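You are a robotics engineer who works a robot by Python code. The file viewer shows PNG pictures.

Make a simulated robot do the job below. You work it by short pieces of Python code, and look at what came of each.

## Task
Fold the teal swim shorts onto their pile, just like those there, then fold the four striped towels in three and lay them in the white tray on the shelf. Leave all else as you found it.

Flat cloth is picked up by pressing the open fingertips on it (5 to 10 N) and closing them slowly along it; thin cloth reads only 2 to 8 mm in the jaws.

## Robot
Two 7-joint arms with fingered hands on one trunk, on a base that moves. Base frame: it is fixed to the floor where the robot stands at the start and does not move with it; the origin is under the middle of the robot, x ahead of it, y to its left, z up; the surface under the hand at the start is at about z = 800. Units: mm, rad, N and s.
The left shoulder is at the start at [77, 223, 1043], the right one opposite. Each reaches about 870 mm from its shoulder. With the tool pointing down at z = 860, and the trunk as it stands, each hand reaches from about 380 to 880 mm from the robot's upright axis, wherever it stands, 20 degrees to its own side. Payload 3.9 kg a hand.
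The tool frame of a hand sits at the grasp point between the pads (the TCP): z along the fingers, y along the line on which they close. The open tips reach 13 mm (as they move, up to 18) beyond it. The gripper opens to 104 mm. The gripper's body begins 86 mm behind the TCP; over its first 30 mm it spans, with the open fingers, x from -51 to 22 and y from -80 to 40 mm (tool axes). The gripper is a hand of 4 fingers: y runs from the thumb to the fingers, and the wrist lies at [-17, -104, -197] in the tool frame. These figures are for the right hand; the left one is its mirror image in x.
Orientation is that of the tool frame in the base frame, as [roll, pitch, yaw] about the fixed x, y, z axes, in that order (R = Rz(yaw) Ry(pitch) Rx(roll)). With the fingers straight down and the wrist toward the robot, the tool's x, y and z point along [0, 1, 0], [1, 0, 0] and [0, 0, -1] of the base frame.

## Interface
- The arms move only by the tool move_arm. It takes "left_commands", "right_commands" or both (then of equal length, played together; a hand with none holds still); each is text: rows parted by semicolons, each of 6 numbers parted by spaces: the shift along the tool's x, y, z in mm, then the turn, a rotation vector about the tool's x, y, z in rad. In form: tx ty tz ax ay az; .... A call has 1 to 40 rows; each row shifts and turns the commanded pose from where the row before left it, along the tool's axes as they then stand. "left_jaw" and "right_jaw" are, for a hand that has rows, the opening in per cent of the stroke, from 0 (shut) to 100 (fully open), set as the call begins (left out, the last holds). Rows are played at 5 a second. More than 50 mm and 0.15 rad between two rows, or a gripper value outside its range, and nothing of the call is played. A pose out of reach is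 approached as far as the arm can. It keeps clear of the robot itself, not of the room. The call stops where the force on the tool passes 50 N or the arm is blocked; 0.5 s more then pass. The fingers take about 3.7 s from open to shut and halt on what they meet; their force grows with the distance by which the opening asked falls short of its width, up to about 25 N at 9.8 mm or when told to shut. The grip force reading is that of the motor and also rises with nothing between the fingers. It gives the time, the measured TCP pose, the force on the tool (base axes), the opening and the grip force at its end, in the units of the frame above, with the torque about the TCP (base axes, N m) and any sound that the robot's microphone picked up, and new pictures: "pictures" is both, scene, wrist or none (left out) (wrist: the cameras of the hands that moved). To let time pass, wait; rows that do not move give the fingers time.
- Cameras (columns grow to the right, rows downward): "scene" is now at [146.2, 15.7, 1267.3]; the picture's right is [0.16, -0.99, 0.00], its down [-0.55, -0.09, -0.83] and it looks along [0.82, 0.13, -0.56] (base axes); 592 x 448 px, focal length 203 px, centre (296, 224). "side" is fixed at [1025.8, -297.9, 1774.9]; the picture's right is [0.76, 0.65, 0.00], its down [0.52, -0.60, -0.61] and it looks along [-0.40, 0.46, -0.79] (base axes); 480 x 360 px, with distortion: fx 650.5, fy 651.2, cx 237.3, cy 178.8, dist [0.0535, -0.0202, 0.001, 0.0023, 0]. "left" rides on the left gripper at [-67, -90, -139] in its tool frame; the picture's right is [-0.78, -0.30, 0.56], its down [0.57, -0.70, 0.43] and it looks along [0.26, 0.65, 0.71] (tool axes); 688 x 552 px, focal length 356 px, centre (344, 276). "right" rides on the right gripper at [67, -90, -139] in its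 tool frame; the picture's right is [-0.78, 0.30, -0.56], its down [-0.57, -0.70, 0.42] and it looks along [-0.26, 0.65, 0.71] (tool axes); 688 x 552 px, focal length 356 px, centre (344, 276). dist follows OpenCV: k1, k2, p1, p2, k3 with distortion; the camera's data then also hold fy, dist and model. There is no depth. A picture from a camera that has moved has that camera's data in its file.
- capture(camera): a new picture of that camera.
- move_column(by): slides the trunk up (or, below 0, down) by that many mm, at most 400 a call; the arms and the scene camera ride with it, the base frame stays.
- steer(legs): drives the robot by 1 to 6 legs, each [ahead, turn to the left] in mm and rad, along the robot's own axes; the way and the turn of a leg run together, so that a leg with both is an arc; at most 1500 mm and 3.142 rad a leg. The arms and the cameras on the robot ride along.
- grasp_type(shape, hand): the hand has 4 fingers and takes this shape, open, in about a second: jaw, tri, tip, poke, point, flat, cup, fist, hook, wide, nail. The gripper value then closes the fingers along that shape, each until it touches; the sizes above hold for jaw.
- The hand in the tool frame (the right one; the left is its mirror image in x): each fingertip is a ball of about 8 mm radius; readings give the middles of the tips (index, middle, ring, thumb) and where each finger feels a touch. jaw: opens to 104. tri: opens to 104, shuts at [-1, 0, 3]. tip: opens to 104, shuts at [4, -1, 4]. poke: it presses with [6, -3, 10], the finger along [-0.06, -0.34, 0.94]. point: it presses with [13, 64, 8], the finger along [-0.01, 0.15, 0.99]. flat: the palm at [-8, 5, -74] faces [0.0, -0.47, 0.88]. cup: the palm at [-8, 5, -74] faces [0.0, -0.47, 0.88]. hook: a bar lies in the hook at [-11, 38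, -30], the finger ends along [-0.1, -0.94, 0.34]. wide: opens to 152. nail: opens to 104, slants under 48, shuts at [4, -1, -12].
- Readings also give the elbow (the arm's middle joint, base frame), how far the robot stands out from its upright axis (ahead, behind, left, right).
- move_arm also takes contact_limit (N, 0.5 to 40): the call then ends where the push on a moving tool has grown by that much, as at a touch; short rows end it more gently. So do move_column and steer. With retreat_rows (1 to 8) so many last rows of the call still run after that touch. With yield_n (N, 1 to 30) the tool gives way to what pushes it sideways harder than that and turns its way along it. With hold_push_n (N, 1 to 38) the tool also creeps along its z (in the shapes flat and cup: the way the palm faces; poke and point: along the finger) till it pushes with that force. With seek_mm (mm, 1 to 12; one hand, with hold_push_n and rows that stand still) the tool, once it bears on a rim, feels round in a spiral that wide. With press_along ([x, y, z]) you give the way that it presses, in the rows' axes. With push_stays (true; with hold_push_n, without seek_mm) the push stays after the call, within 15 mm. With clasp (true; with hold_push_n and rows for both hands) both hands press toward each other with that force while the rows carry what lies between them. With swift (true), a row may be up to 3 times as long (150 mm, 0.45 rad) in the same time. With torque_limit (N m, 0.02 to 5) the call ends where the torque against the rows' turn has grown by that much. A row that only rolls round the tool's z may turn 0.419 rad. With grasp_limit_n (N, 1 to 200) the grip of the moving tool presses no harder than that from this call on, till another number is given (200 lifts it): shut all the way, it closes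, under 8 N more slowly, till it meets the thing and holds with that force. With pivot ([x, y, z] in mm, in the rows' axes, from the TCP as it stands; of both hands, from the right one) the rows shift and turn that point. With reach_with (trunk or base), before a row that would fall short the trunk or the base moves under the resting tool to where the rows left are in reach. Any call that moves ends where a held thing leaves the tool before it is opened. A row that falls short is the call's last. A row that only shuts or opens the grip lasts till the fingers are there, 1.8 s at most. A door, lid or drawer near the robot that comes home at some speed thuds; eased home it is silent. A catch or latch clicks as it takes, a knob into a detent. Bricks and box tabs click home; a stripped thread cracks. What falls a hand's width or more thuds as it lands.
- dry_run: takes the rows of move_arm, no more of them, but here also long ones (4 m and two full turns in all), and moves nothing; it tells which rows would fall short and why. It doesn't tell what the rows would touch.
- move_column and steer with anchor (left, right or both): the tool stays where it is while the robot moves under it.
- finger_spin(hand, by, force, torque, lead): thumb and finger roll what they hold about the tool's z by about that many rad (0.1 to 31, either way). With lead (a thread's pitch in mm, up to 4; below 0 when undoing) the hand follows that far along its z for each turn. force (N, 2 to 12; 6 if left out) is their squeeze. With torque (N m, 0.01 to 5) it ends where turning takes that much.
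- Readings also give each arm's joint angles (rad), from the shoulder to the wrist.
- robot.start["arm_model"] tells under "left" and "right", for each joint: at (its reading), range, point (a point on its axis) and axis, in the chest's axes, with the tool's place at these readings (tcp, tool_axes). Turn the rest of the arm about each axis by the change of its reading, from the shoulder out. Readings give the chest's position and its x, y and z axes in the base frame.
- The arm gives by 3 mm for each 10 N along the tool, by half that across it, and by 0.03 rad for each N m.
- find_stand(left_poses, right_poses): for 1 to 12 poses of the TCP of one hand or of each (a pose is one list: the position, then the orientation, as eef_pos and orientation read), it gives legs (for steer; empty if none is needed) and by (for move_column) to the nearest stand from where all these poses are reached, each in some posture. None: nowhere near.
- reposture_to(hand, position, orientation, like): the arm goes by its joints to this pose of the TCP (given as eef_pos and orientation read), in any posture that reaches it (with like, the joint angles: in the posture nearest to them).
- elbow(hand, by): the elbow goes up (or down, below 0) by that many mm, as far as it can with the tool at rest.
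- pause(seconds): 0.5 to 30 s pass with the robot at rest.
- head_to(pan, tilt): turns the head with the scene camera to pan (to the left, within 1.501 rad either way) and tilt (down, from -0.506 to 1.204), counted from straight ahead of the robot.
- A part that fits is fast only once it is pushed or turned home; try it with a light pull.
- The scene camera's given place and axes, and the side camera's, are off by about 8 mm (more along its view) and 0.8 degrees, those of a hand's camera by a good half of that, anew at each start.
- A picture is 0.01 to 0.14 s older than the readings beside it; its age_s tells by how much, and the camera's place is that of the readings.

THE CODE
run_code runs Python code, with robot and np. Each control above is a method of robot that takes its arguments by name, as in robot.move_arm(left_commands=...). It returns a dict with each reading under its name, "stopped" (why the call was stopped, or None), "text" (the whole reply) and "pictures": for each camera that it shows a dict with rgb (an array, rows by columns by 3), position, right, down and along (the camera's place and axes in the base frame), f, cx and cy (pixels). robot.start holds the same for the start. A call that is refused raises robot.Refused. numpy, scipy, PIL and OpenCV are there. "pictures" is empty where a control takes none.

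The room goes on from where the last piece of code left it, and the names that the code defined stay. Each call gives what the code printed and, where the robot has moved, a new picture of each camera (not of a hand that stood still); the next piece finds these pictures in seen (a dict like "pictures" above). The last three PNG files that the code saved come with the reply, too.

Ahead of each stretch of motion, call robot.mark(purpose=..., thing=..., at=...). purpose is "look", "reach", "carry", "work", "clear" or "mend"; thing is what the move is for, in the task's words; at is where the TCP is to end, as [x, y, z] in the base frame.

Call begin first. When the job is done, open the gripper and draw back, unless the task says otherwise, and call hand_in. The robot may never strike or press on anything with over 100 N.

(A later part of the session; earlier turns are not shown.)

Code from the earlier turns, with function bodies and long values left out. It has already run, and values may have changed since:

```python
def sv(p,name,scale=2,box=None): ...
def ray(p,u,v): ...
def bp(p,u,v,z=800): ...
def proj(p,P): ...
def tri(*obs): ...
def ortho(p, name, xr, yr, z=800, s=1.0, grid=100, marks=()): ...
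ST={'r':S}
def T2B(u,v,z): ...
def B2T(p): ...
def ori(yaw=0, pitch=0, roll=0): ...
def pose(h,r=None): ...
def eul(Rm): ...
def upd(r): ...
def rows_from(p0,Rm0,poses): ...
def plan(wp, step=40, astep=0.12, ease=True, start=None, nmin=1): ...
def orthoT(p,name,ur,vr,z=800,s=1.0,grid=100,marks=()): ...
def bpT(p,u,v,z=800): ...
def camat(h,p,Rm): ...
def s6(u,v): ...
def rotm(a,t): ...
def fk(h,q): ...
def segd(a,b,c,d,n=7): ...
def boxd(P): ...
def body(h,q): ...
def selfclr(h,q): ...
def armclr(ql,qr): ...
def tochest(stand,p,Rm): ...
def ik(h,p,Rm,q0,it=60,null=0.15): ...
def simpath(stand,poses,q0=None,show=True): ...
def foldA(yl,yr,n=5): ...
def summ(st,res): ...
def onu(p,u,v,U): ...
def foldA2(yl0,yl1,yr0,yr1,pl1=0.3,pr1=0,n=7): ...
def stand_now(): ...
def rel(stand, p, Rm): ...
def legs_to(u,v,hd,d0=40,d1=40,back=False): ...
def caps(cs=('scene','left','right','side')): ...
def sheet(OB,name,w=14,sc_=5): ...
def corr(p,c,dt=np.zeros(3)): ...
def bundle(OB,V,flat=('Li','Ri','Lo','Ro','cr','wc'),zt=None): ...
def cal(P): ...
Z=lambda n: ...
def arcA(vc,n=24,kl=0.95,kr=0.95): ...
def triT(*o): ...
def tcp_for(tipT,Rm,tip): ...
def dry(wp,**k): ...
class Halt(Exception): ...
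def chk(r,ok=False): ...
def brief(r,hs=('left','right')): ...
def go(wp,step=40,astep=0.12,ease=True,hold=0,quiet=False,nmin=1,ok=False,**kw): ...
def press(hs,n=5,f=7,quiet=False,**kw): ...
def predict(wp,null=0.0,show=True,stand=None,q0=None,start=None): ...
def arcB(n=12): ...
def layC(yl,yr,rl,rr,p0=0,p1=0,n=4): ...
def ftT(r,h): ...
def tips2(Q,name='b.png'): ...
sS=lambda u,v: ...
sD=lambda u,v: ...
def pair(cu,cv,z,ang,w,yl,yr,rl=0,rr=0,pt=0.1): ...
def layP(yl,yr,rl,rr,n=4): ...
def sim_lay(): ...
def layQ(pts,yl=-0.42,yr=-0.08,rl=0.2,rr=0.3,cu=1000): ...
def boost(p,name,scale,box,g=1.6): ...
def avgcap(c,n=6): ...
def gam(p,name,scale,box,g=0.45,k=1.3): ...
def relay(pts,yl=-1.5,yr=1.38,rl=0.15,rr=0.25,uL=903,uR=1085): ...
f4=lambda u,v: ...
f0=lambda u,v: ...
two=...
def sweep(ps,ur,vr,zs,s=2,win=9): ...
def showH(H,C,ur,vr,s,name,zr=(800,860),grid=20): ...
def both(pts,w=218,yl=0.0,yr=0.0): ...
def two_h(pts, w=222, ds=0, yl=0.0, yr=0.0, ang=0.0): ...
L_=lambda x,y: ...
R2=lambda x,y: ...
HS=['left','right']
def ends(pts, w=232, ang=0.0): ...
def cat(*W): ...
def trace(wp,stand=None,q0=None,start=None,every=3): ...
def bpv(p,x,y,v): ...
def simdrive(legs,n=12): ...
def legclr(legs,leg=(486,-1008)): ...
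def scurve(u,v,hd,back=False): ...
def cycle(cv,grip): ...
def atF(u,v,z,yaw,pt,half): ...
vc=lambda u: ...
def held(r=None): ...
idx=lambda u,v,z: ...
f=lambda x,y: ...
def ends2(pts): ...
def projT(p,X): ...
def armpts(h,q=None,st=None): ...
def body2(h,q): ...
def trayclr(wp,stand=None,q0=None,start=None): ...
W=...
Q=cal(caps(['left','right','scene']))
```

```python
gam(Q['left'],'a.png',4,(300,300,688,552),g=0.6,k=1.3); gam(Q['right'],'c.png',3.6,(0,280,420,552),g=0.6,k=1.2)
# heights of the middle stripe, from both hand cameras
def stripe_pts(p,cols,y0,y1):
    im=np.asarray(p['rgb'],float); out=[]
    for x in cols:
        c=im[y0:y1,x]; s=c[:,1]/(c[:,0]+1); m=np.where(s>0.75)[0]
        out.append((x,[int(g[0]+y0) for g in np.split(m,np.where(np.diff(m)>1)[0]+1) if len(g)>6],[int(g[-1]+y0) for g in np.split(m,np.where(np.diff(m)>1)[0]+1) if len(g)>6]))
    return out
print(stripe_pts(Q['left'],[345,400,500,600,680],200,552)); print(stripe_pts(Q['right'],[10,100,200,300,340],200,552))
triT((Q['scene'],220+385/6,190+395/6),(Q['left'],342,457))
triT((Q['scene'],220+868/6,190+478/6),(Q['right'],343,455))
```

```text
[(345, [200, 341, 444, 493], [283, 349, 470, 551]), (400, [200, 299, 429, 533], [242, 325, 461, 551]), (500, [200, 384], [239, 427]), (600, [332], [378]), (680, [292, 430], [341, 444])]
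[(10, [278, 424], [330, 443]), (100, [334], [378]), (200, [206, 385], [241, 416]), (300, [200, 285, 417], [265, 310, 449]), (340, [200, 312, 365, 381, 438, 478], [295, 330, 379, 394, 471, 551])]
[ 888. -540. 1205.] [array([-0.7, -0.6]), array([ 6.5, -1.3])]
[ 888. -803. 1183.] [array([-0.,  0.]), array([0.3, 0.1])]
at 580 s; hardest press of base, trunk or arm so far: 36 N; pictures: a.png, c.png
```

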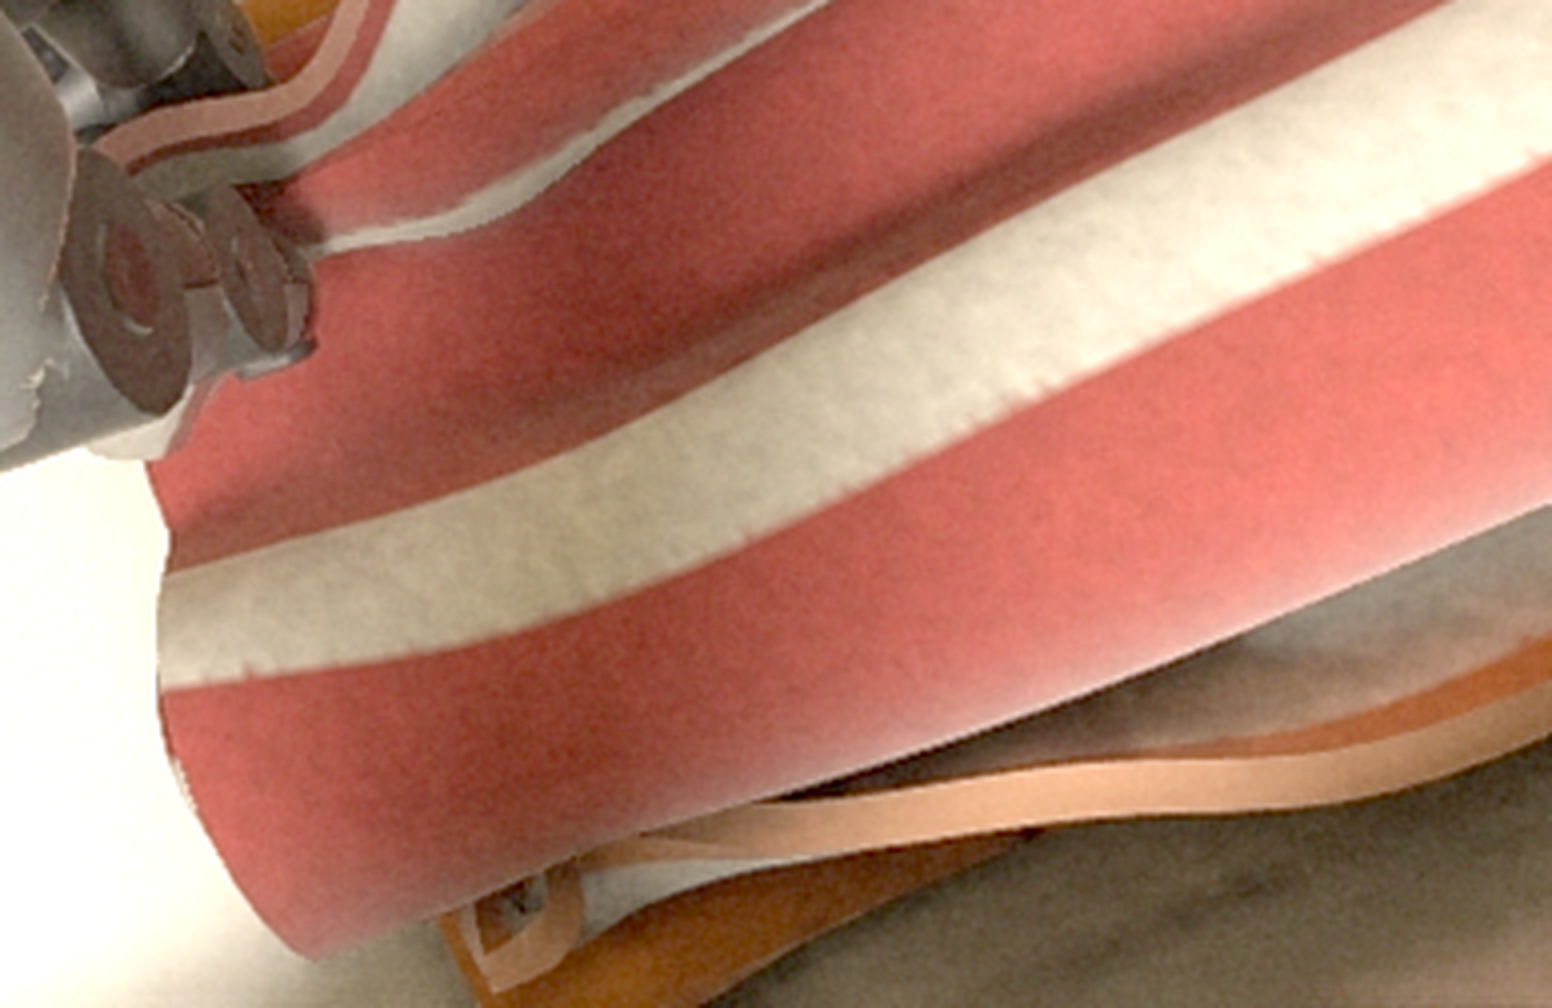

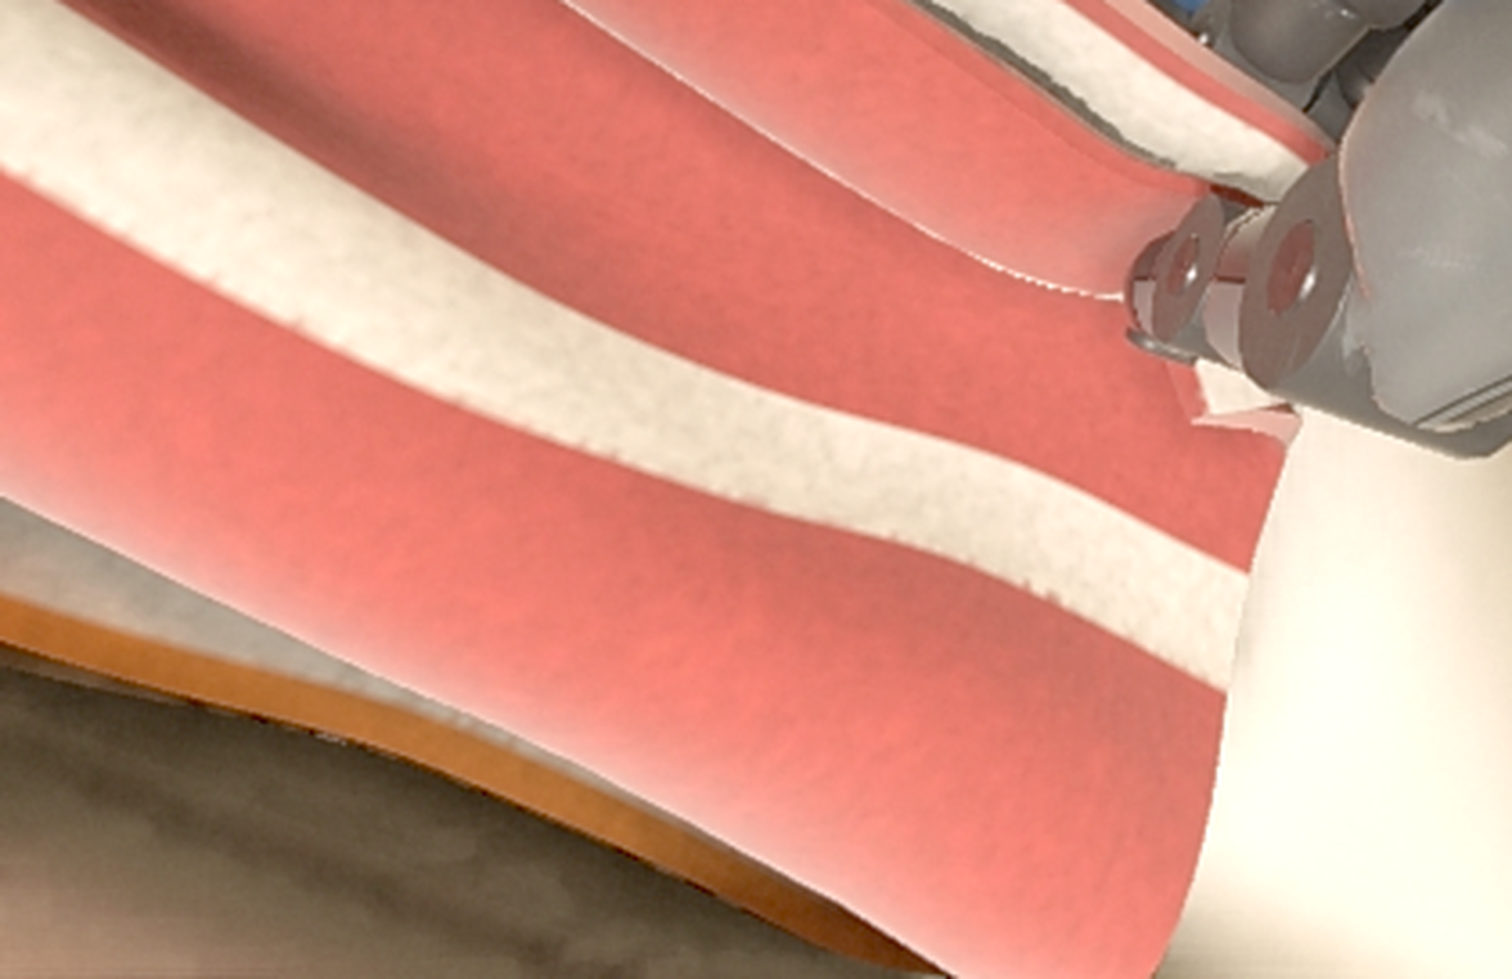

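```python
robot.mark(purpose='mend',thing='red striped towel',at=T2B(868,-562,1226).round().tolist())
W=cat(two_h([(918,-663,1240,-.1,0),(900,-663,1285,.1,0)],w=203,ang=-0.01),two_h([(918,-663,1310,.25,0),(944,-663,1304,.32,0)],w=203,ang=-0.03))
predict(W); assert dry(W)
W2=two_h([(945,-663,1284,.3,0),(925,-663,1268,.22,0),(897,-663,1250,.12,0),(868,-663,1226,.02,0),(850,-663,1242,.02,0),(845,-663,1300,.1,0)],w=203)
predict(cat(W,W2)); print(trayclr(cat(W,W2)))
r=go(W,step=22); print(held())
A=avgcap('scene',2)
Q=cal(caps(['left','right','scene'])); gam(Q['scene'],'a.png',6,(220,190,440,320),g=0.8,k=1.0); two(Q,(790,1030),(-840,-490),1180,'b.png',s=2.2,grid=20)
```

```text
{'err': 0.0, 'elbz': 1284.89, 'self': 117.87, 'arms': 32.84, 'lim': 0.37, 'q4': 1.98, 'shelf': 34.65, 'wall': 192.96} {'left': ([0.75, 0.6, -0.57, 1.85, 0.28, -1.37, 0.82], [558.0, -341.0, 1285.0]), 'right': ([1.06, 0.86, -1.01, 1.89, 0.44, -1.35, 1.28], [593.0, -1062.0, 1381.0])}
6 rows: every row is in reach
{'err': 0.0, 'elbz': 1257.49, 'self': 117.9, 'arms': 32.84, 'lim': 0.26, 'q4': 2.16, 'shelf': 34.82, 'wall': 192.99} {'left': ([0.68, 0.61, -0.51, 2.13, 0.42, -1.75, 0.87], [542.0, -332.0, 1273.0]), 'right': ([1.02, 0.95, -0.92, 2.16, 0.7, -1.56, 1.29], [577.0, -1086.0, 1387.0])}
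{'left': [176.0, 120.0, 132.0, 47.0, 21.0, 128.0], 'right': [200.0, 134.0, 122.0, 47.0, 21.0, 128.0]}
t=582.1 stopped=None
 left T[ 946.8 -561.  1304.2] y[ 0.95 -0.03  0.31] z[ 0.31 -0.01 -0.95] F[0.7, -2.2, 0.0] open 0.0 gf 24.6
    q[0.75, 0.61, -0.56, 1.86, 0.29, -1.37, 0.82] elbow[ 557. -341. 1286.]
 right T[ 941.4 -764.6 1304.8] y[ 0.95 -0.03  0.31] z[ 0.31 -0.02 -0.95] F[-0.8, 2.7, 0.1] open 0.0 gf 25.3
    q[1.07, 0.84, -1.01, 1.88, 0.44, -1.36, 1.27] elbow[  595. -1062.  1382.]
 base T[ 267. -687.] hd 0.011 chest z 1439
{'left': 19.2, 'right': 19.3}
at 583 s; hardest press of base, trunk or arm so far: 36 N; pictures: scene, right, left, side, a.png, b.png
```

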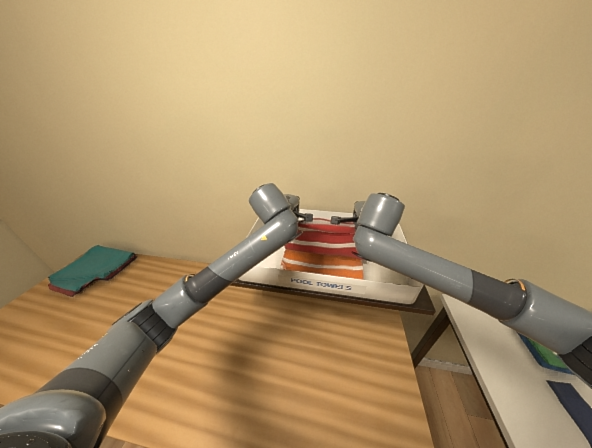

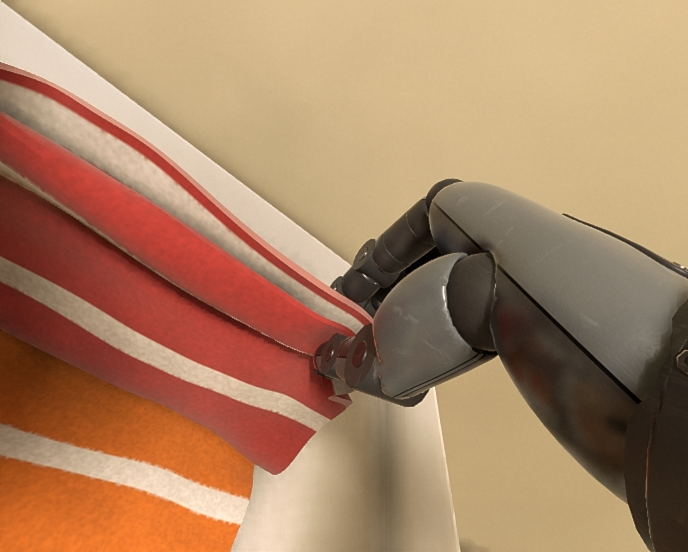

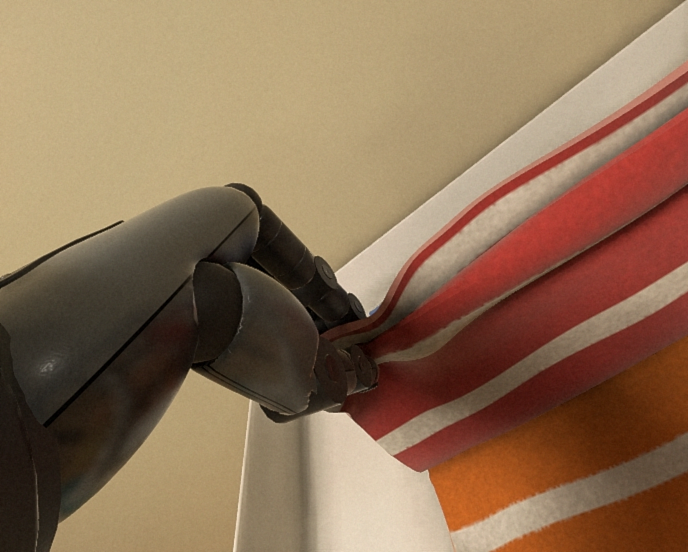

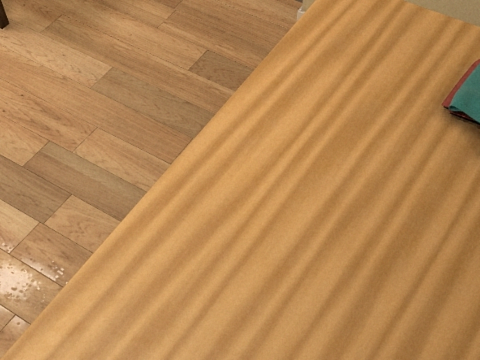

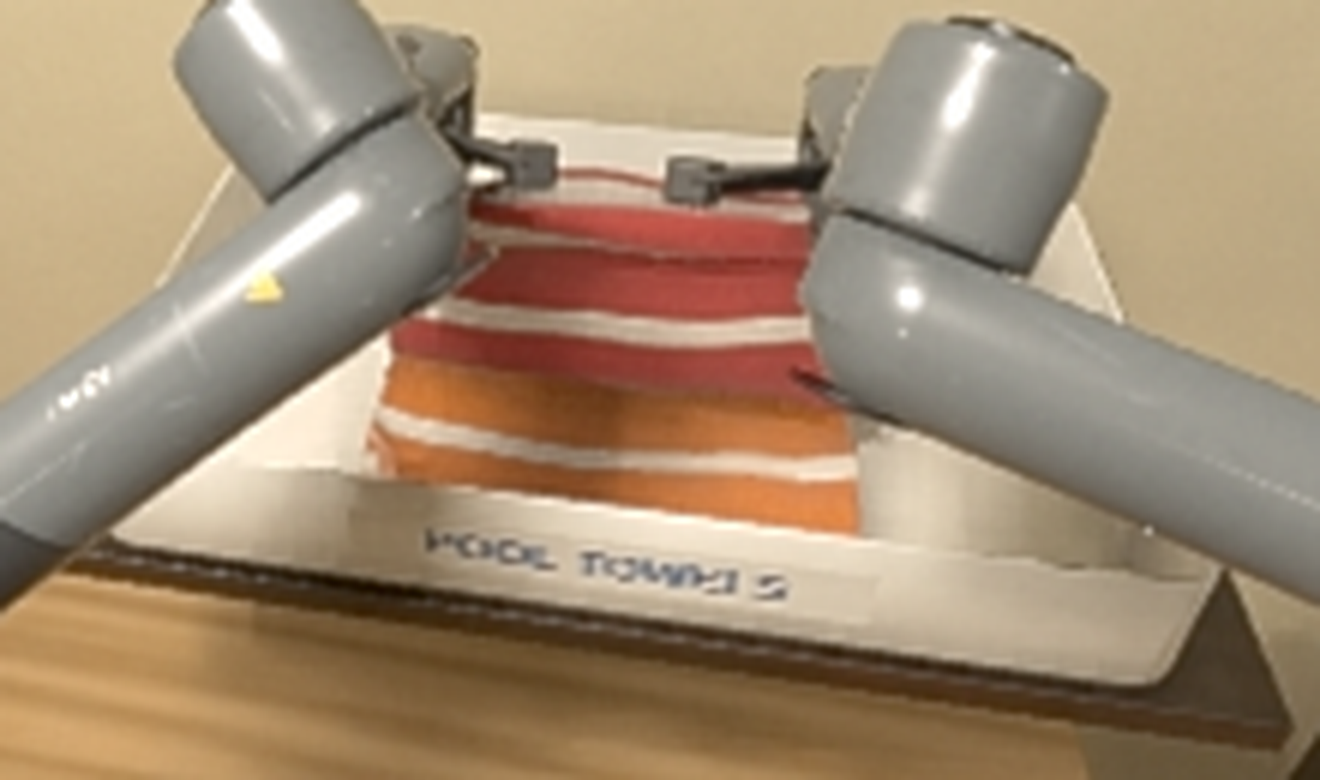

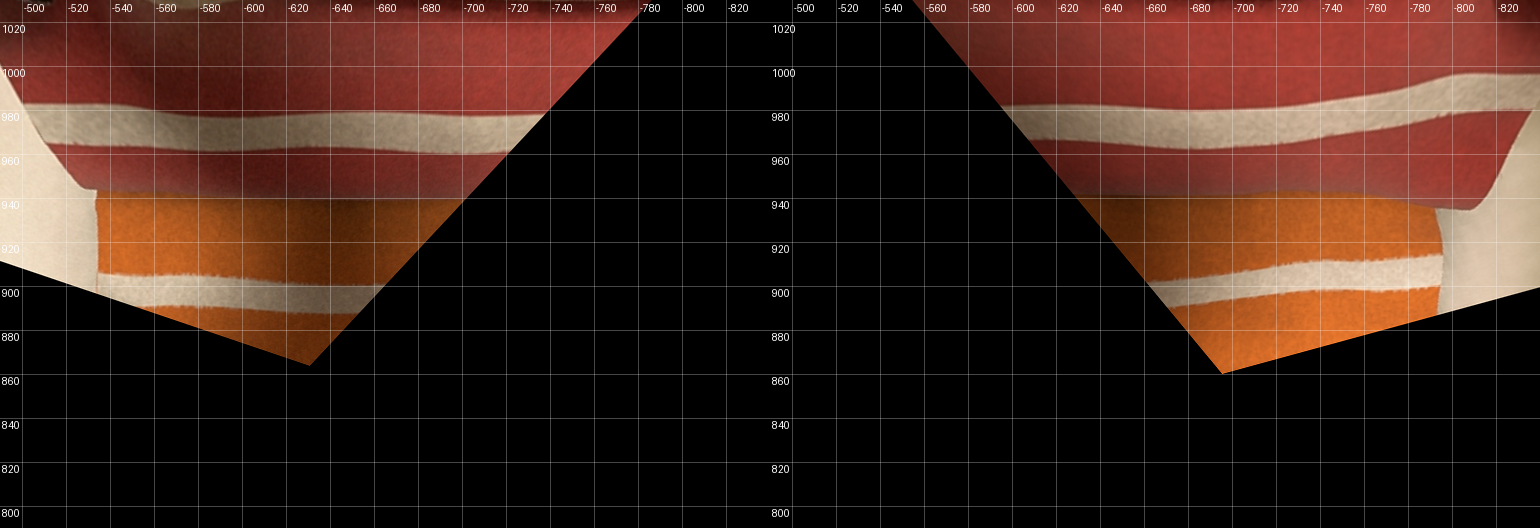

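```python
robot.mark(purpose='carry',thing='red striped towel',at=T2B(868,-562,1226).round().tolist())
W=cat(two_h([(947,-662,1285,.3,0),(926,-662,1269,.22,0)],w=202,ang=-0.02),two_h([(897,-662,1251,.12,0),(869,-662,1226,.02,0)],w=202,ang=-0.005))
print(trayclr(W)); assert dry(W)
r=go(W,step=15); print(held())
Q=cal(caps(['left','right','scene'])); gam(Q['scene'],'a.png',6,(220,190,440,320),g=0.8,k=1.0); two(Q,(790,1030),(-840,-490),1190,'b.png',s=2.2,grid=20)
```

```text
{'left': [204.0, 134.0, 133.0, 47.0, 25.0, 126.0], 'right': [226.0, 135.0, 123.0, 47.0, 25.0, 126.0]}
4 rows: every row is in reach
t=585.3 stopped=None
 left T[ 870.5 -560.4 1224.7] y[ 1.   -0.01  0.02] z[ 0.02  0.   -1.  ] F[0.9, -1.4, -0.4] open 0.0 gf 25.1
    q[0.62, 0.61, -0.58, 1.98, 0.41, -1.59, 0.85] elbow[ 530. -334. 1261.]
 right T[ 868.4 -763.  1223.9] y[ 1.   -0.01  0.02] z[ 0.02  0.   -1.  ] F[-0.5, 1.8, 0.1] open 0.0 gf 25.0
    q[0.97, 0.86, -1.01, 2.0, 0.64, -1.45, 1.27] elbow[  578. -1075.  1360.]
 base T[ 267. -687.] hd 0.011 chest z 1439
{'left': 18.7, 'right': 19.3}
at 585 s; hardest press of base, trunk or arm so far: 36 N; pictures: scene, right, left, side, a.png, b.png
```

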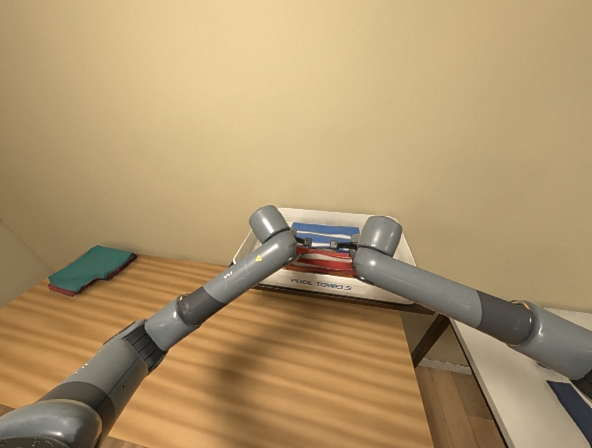

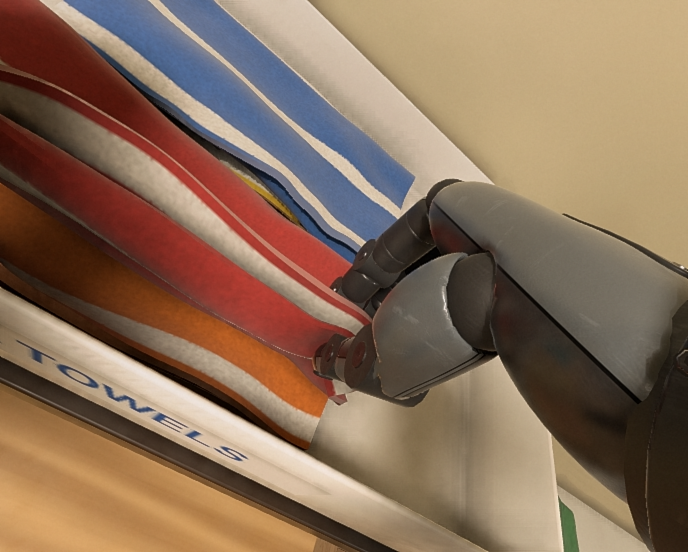

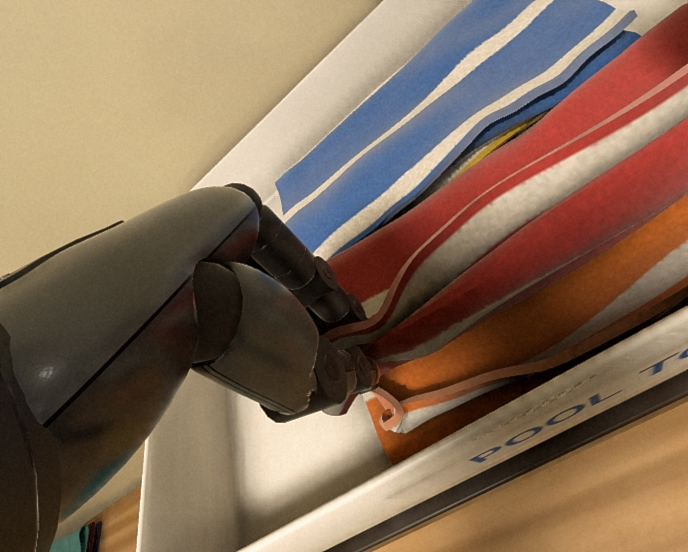

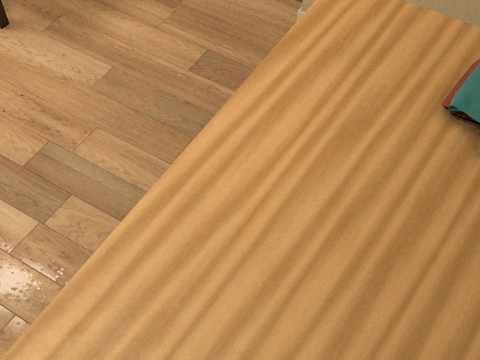

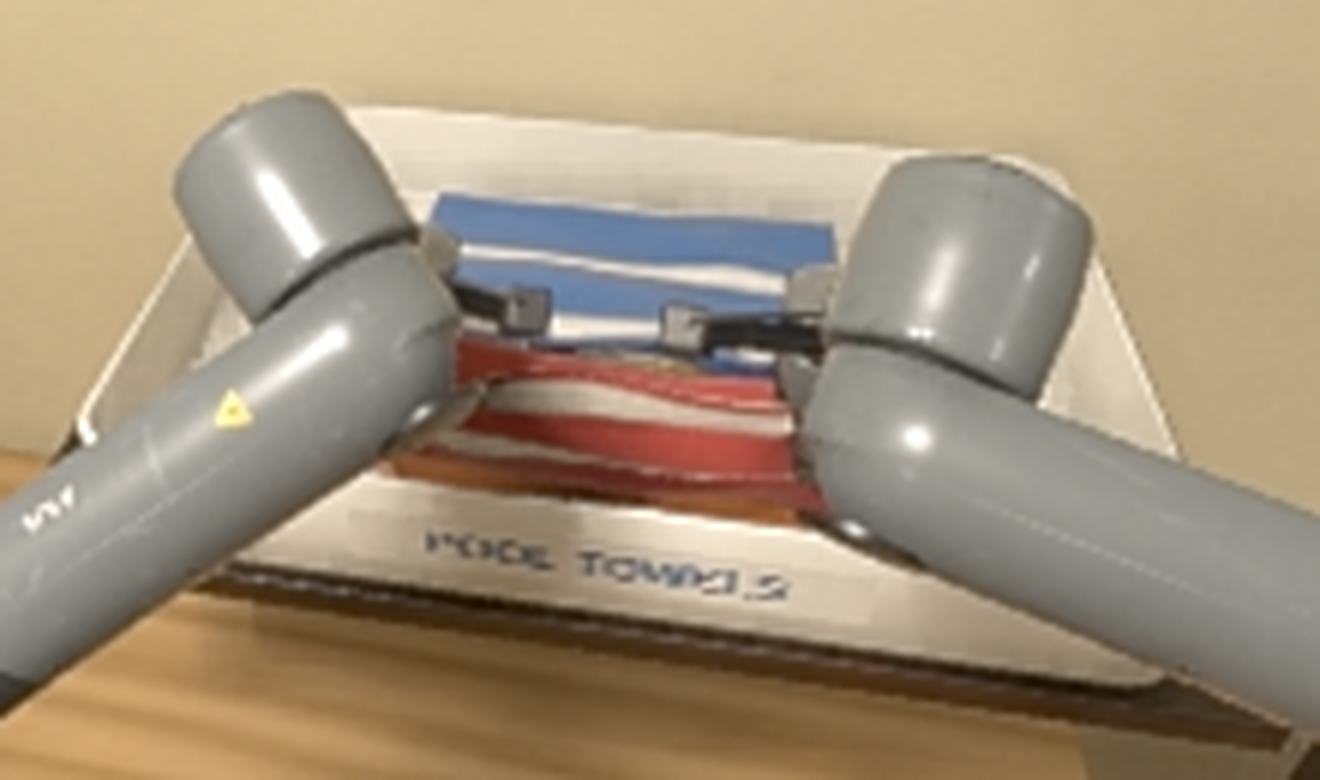

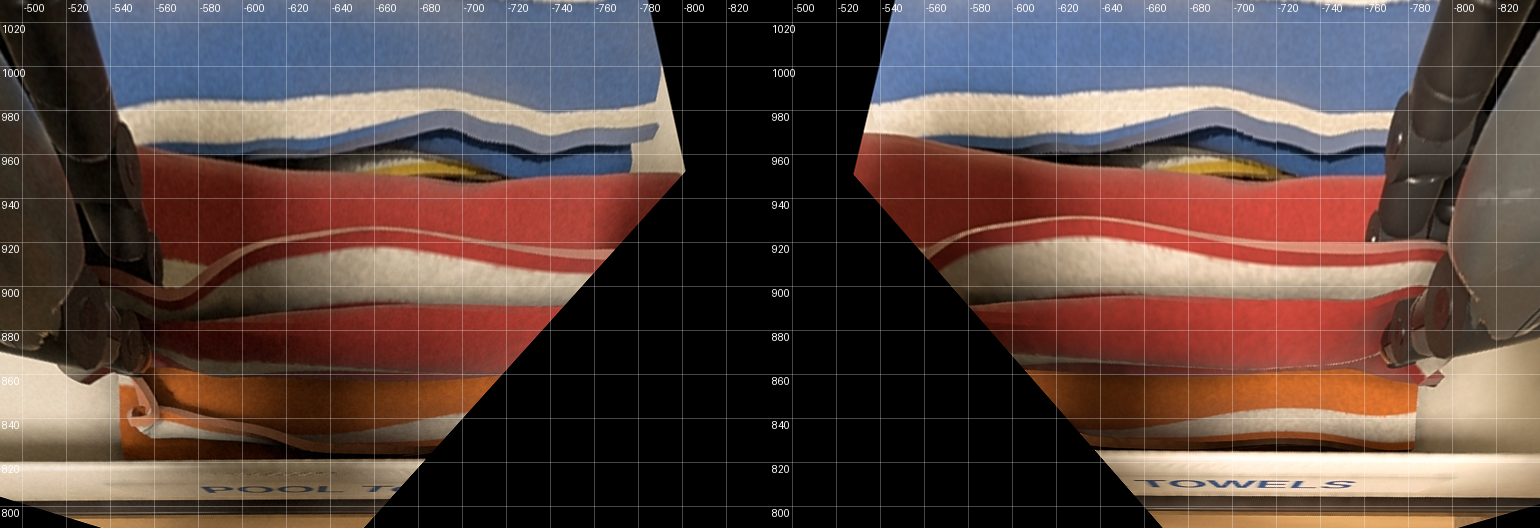

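```python
Q=cal(caps(['scene','left','right','side']))
print(held())
from PIL import Image
for k in ('scene','left','right'):
    Image.fromarray(Q[k]['rgb']).save(f'/tmp/n_{k}.png')
```

```text
{'left': 18.7, 'right': 19.3}
at 585 s; hardest press of base, trunk or arm so far: 36 N; pictures: n_scene.png, n_left.png, n_right.png
```

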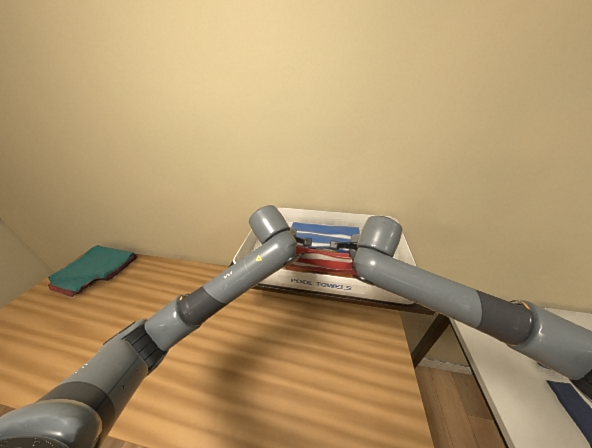

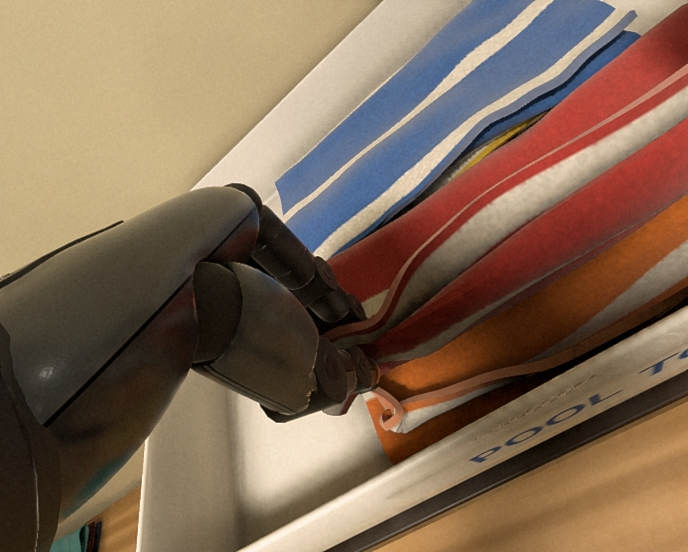

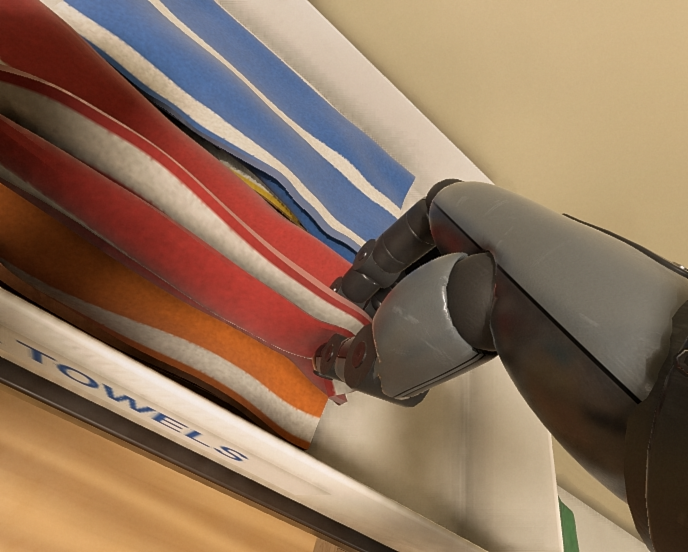

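```python
W=two_h([(866,-662,1227,.02,0),(852,-662,1240,.02,0)],w=202)
print(trayclr(W))
for h in HS:
    t=np.array(ST['r'][h+'_fingertips']); p,Rm=pose(h)
    print(h,[B2T(p+Rm@x).round().tolist() for x in t])
gam(Q['left'],'/tmp/a.png',2,(250,150,688,500),g=0.6)
gam(Q['right'],'/tmp/b.png',2,(0,120,440,480),g=0.6)
two(Q,(790,1010),(-860,-460),1200,'/tmp/c.png',s=2,grid=20)
```

```text
{'left': [227.0, 150.0, 149.0, 50.0, 21.0, 133.0], 'right': [239.0, 150.0, 148.0, 50.0, 21.0, 133.0]}
left [[874.0, -568.0, 1220.0], [875.0, -549.0, 1219.0], [871.0, -532.0, 1224.0], [856.0, -559.0, 1222.0]]
right [[879.0, -755.0, 1219.0], [877.0, -774.0, 1218.0], [870.0, -793.0, 1224.0], [859.0, -764.0, 1221.0]]
at 585 s; hardest press of base, trunk or arm so far: 36 N; pictures: a.png, b.png, c.png
```

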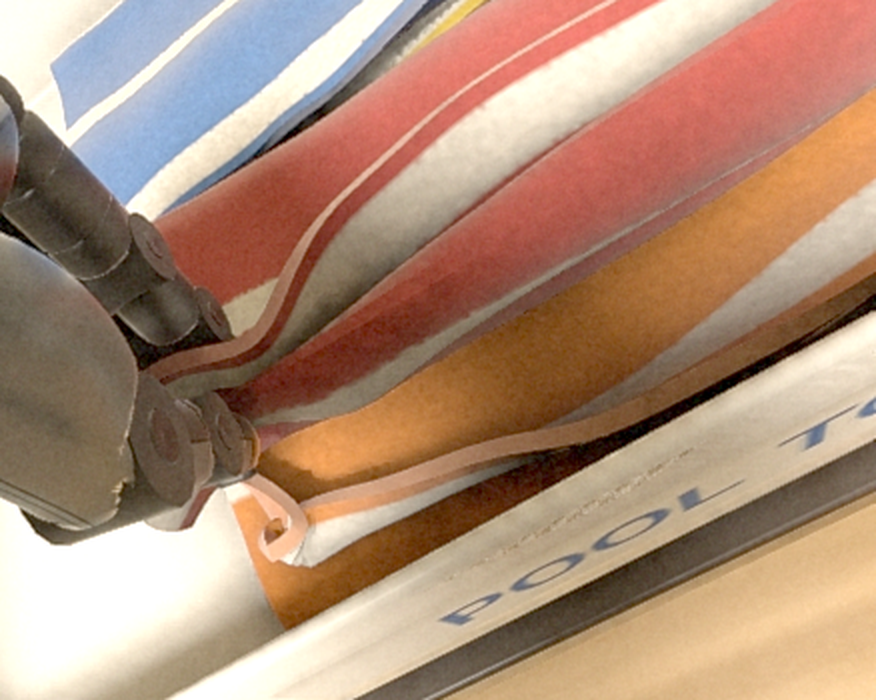

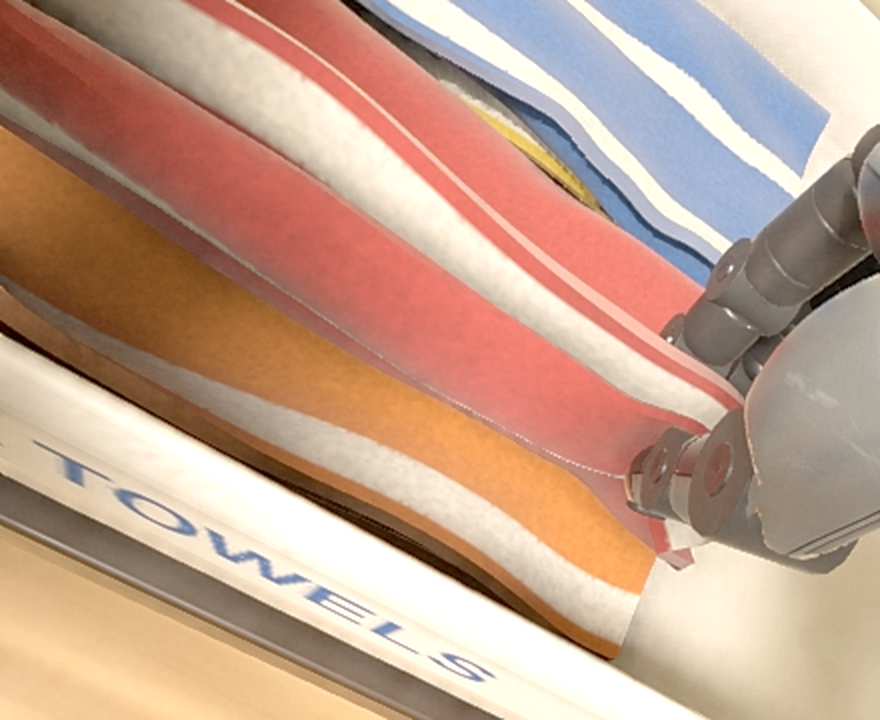

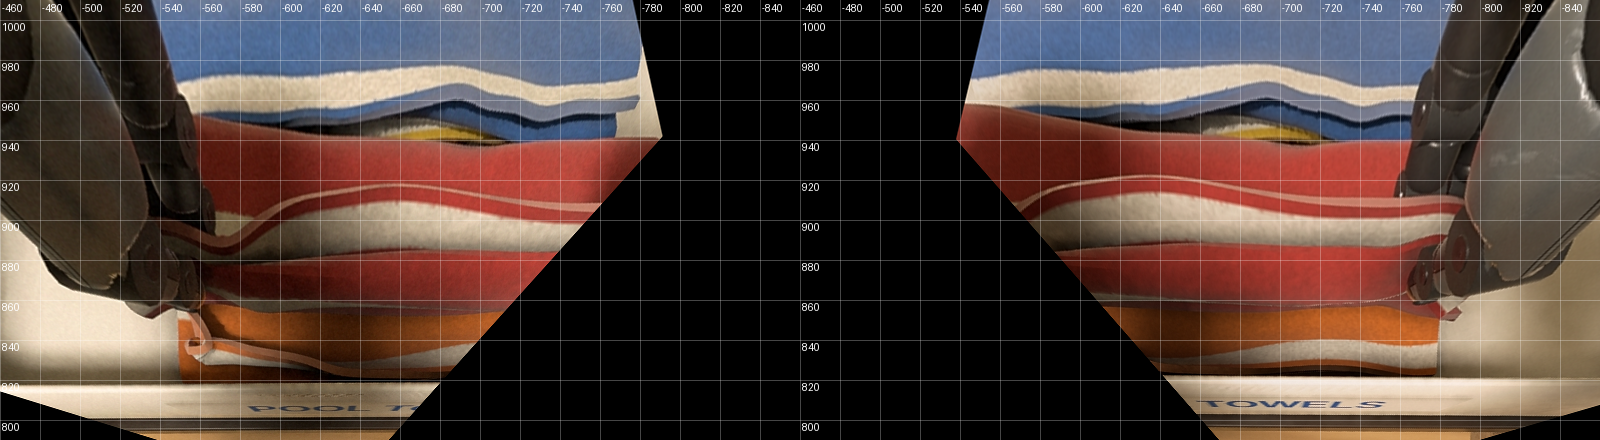

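```python
robot.mark(purpose='clear',thing='red striped towel',at=T2B(850,-561,1238).tolist())
W=two_h([(866,-662,1226,.02,0),(850,-662,1236,.02,0)],w=202)
r=go(W,step=4,hold=3,ok=True,left_jaw=32,right_jaw=32)
Q=cal(caps(['left','right']))
gam(Q['left'],'/tmp/a.png',2,(250,150,688,500),g=0.6)
gam(Q['right'],'/tmp/b.png',2,(0,120,440,480),g=0.6)
two(Q,(790,1010),(-860,-460),1195,'/tmp/c.png',s=2,grid=20)
```

```text
t=587.5 stopped=None
 left T[ 850.2 -561.4 1236.6] y[ 1.   -0.01  0.01] z[ 0.01 -0.   -1.  ] F[0.8, 0.2, -0.5] open 34.6 gf 0.0
    q[0.61, 0.62, -0.56, 2.05, 0.42, -1.66, 0.86] elbow[ 526. -330. 1259.]
 right T[ 850.1 -763.2 1236.5] y[1.   0.   0.02] z[ 0.02  0.   -1.  ] F[-0.3, 0.2, 0.3] open 34.2 gf 0.1
    q[0.96, 0.89, -0.99, 2.08, 0.66, -1.49, 1.28] elbow[  574. -1081.  1363.]
 base T[ 267. -687.] hd 0.011 chest z 1439
   left_mean force : [0.75, 0.15, -0.43]
   right_mean force : [-0.24, 0.14, 0.28]
at 588 s; hardest press of base, trunk or arm so far: 36 N; pictures: scene, right, left, side, a.png, b.png, c.png
```

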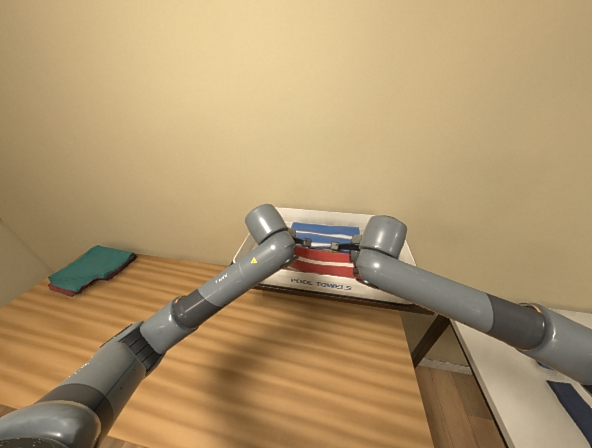

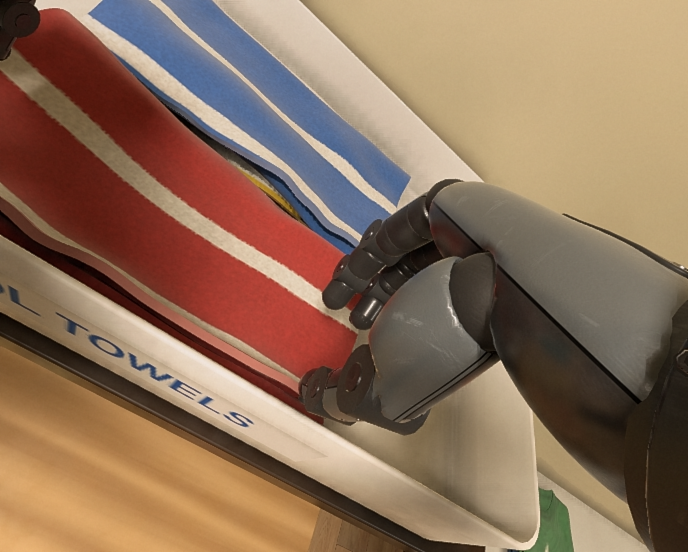

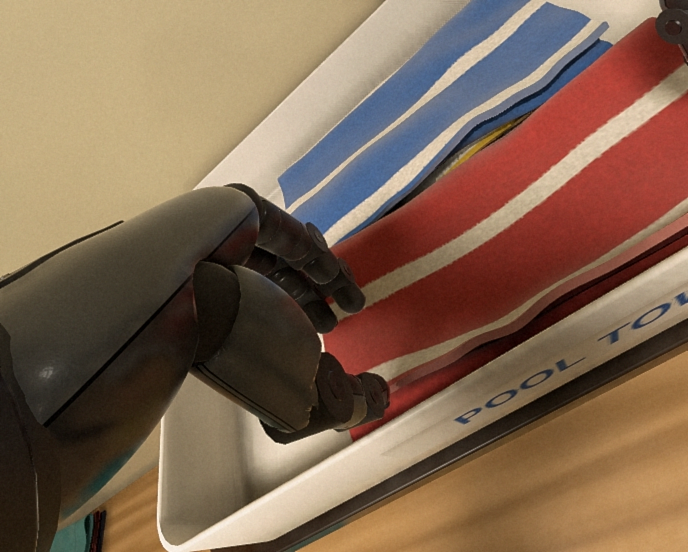

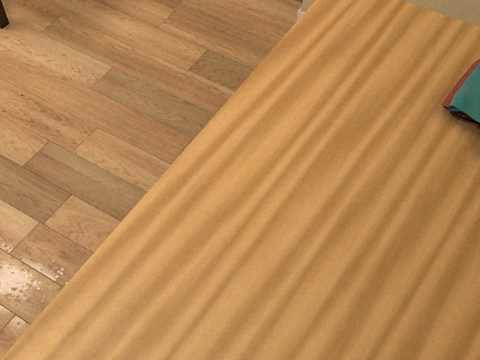

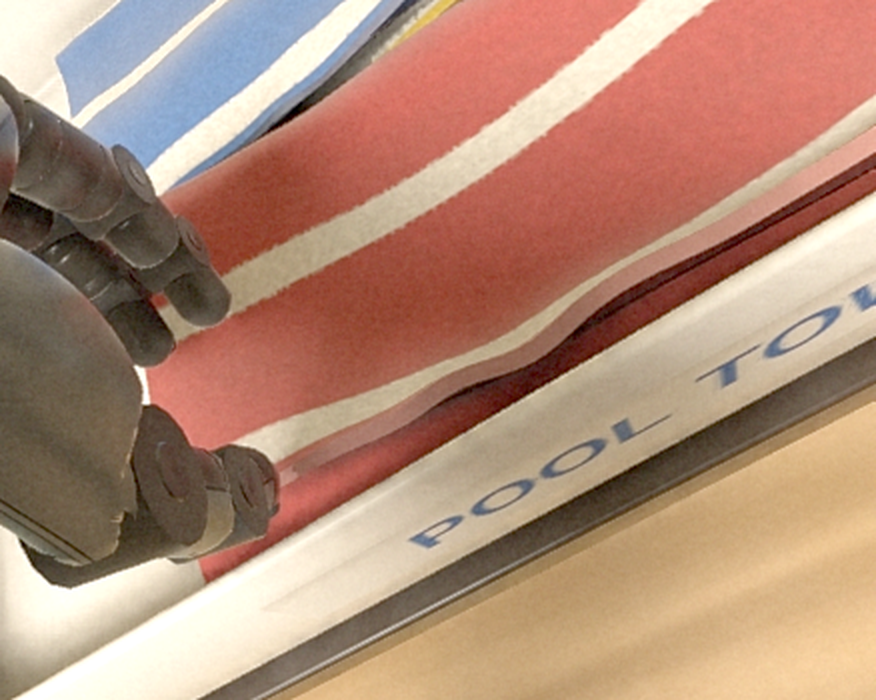

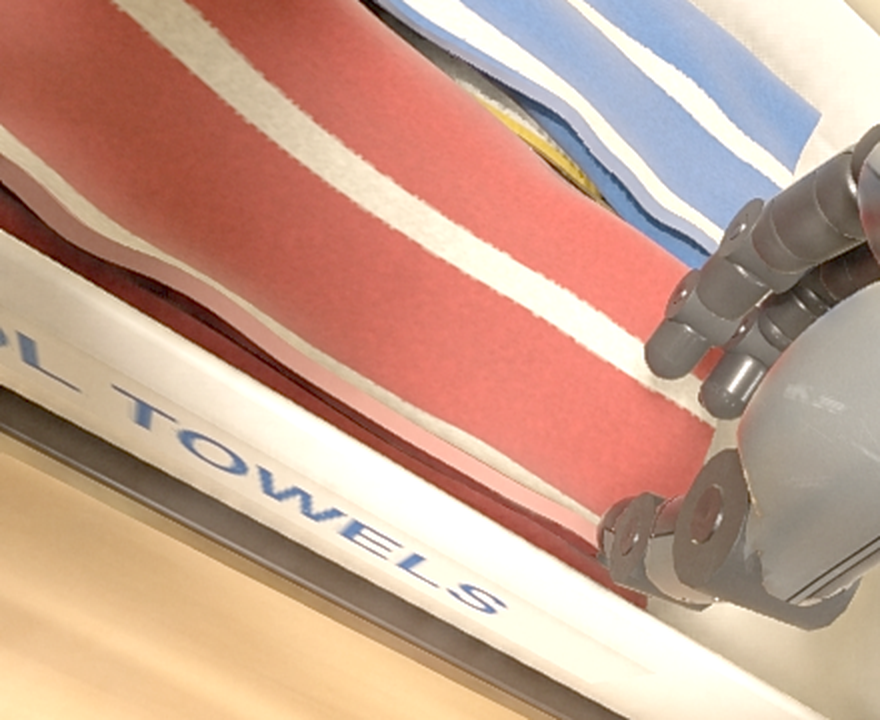

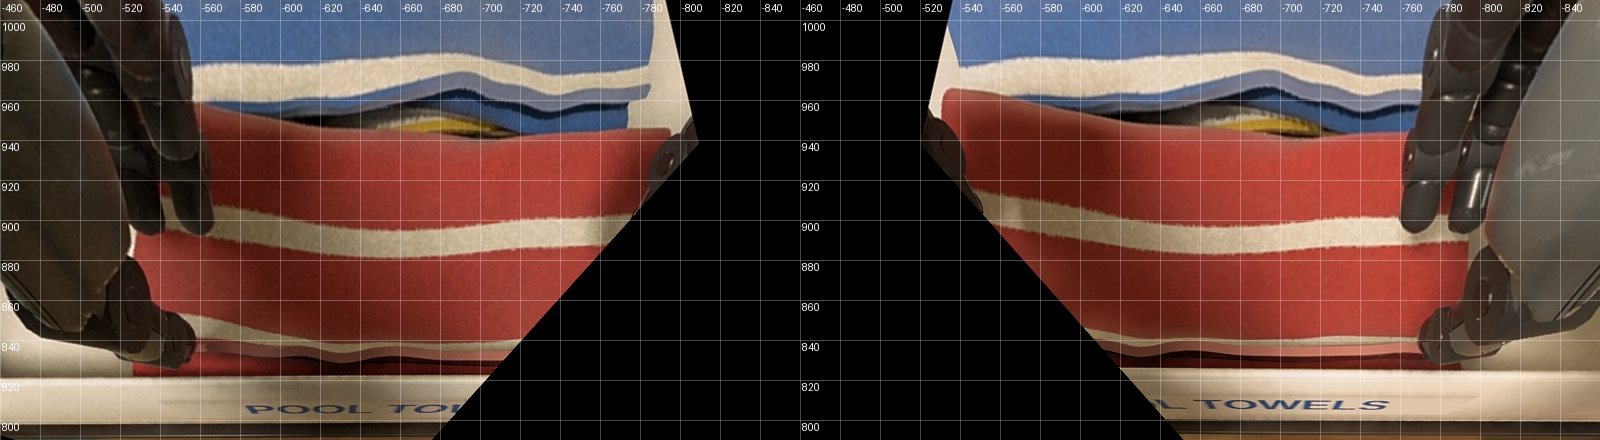

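```python
W=two_h([(850,-662,1262,.03,0),(848,-662,1305,.08,0)],w=215)
print(trayclr(W)); print(dry(W))
robot.mark(purpose='clear',thing='red striped towel',at=T2B(848,-555,1305).tolist())
r=go(W,step=14,hold=0,ok=True,left_jaw=60,right_jaw=60)
Q=cal(caps(['left','right','scene']))
gam(Q['left'],'/tmp/a.png',2,(200,50,688,552),g=0.7,k=1.1)
gam(Q['right'],'/tmp/b.png',2,(0,50,490,552),g=0.7,k=1.1)
two(Q,(790,1180),(-880,-440),1192,'/tmp/c.png',s=2,grid=20)
```

```text
{'left': [215.0, 170.0, 173.0, 69.0, 31.0, 157.0], 'right': [249.0, 174.0, 172.0, 69.0, 30.0, 157.0]}
2 rows: every row is in reach
True
t=589.1 stopped=None
 left T[ 847.1 -554.  1305.3] y[1.   0.   0.08] z[ 0.08  0.   -1.  ] F[0.7, 0.0, -0.3] open 60.1 gf 0.0
    q[0.69, 0.63, -0.48, 2.12, 0.46, -1.76, 0.86] elbow[ 543. -330. 1279.]
 right T[ 848.6 -770.  1305.7] y[1.   0.   0.08] z[ 0.08  0.   -1.  ] F[-0.2, 0.3, 0.2] open 61.5 gf 0.1
    q[1.04, 0.95, -0.9, 2.14, 0.75, -1.56, 1.26] elbow[  578. -1088.  1392.]
 base T[ 267. -687.] hd 0.011 chest z 1439
at 589 s; hardest press of base, trunk or arm so far: 36 N; pictures: scene, right, left, side, a.png, b.png, c.png
```

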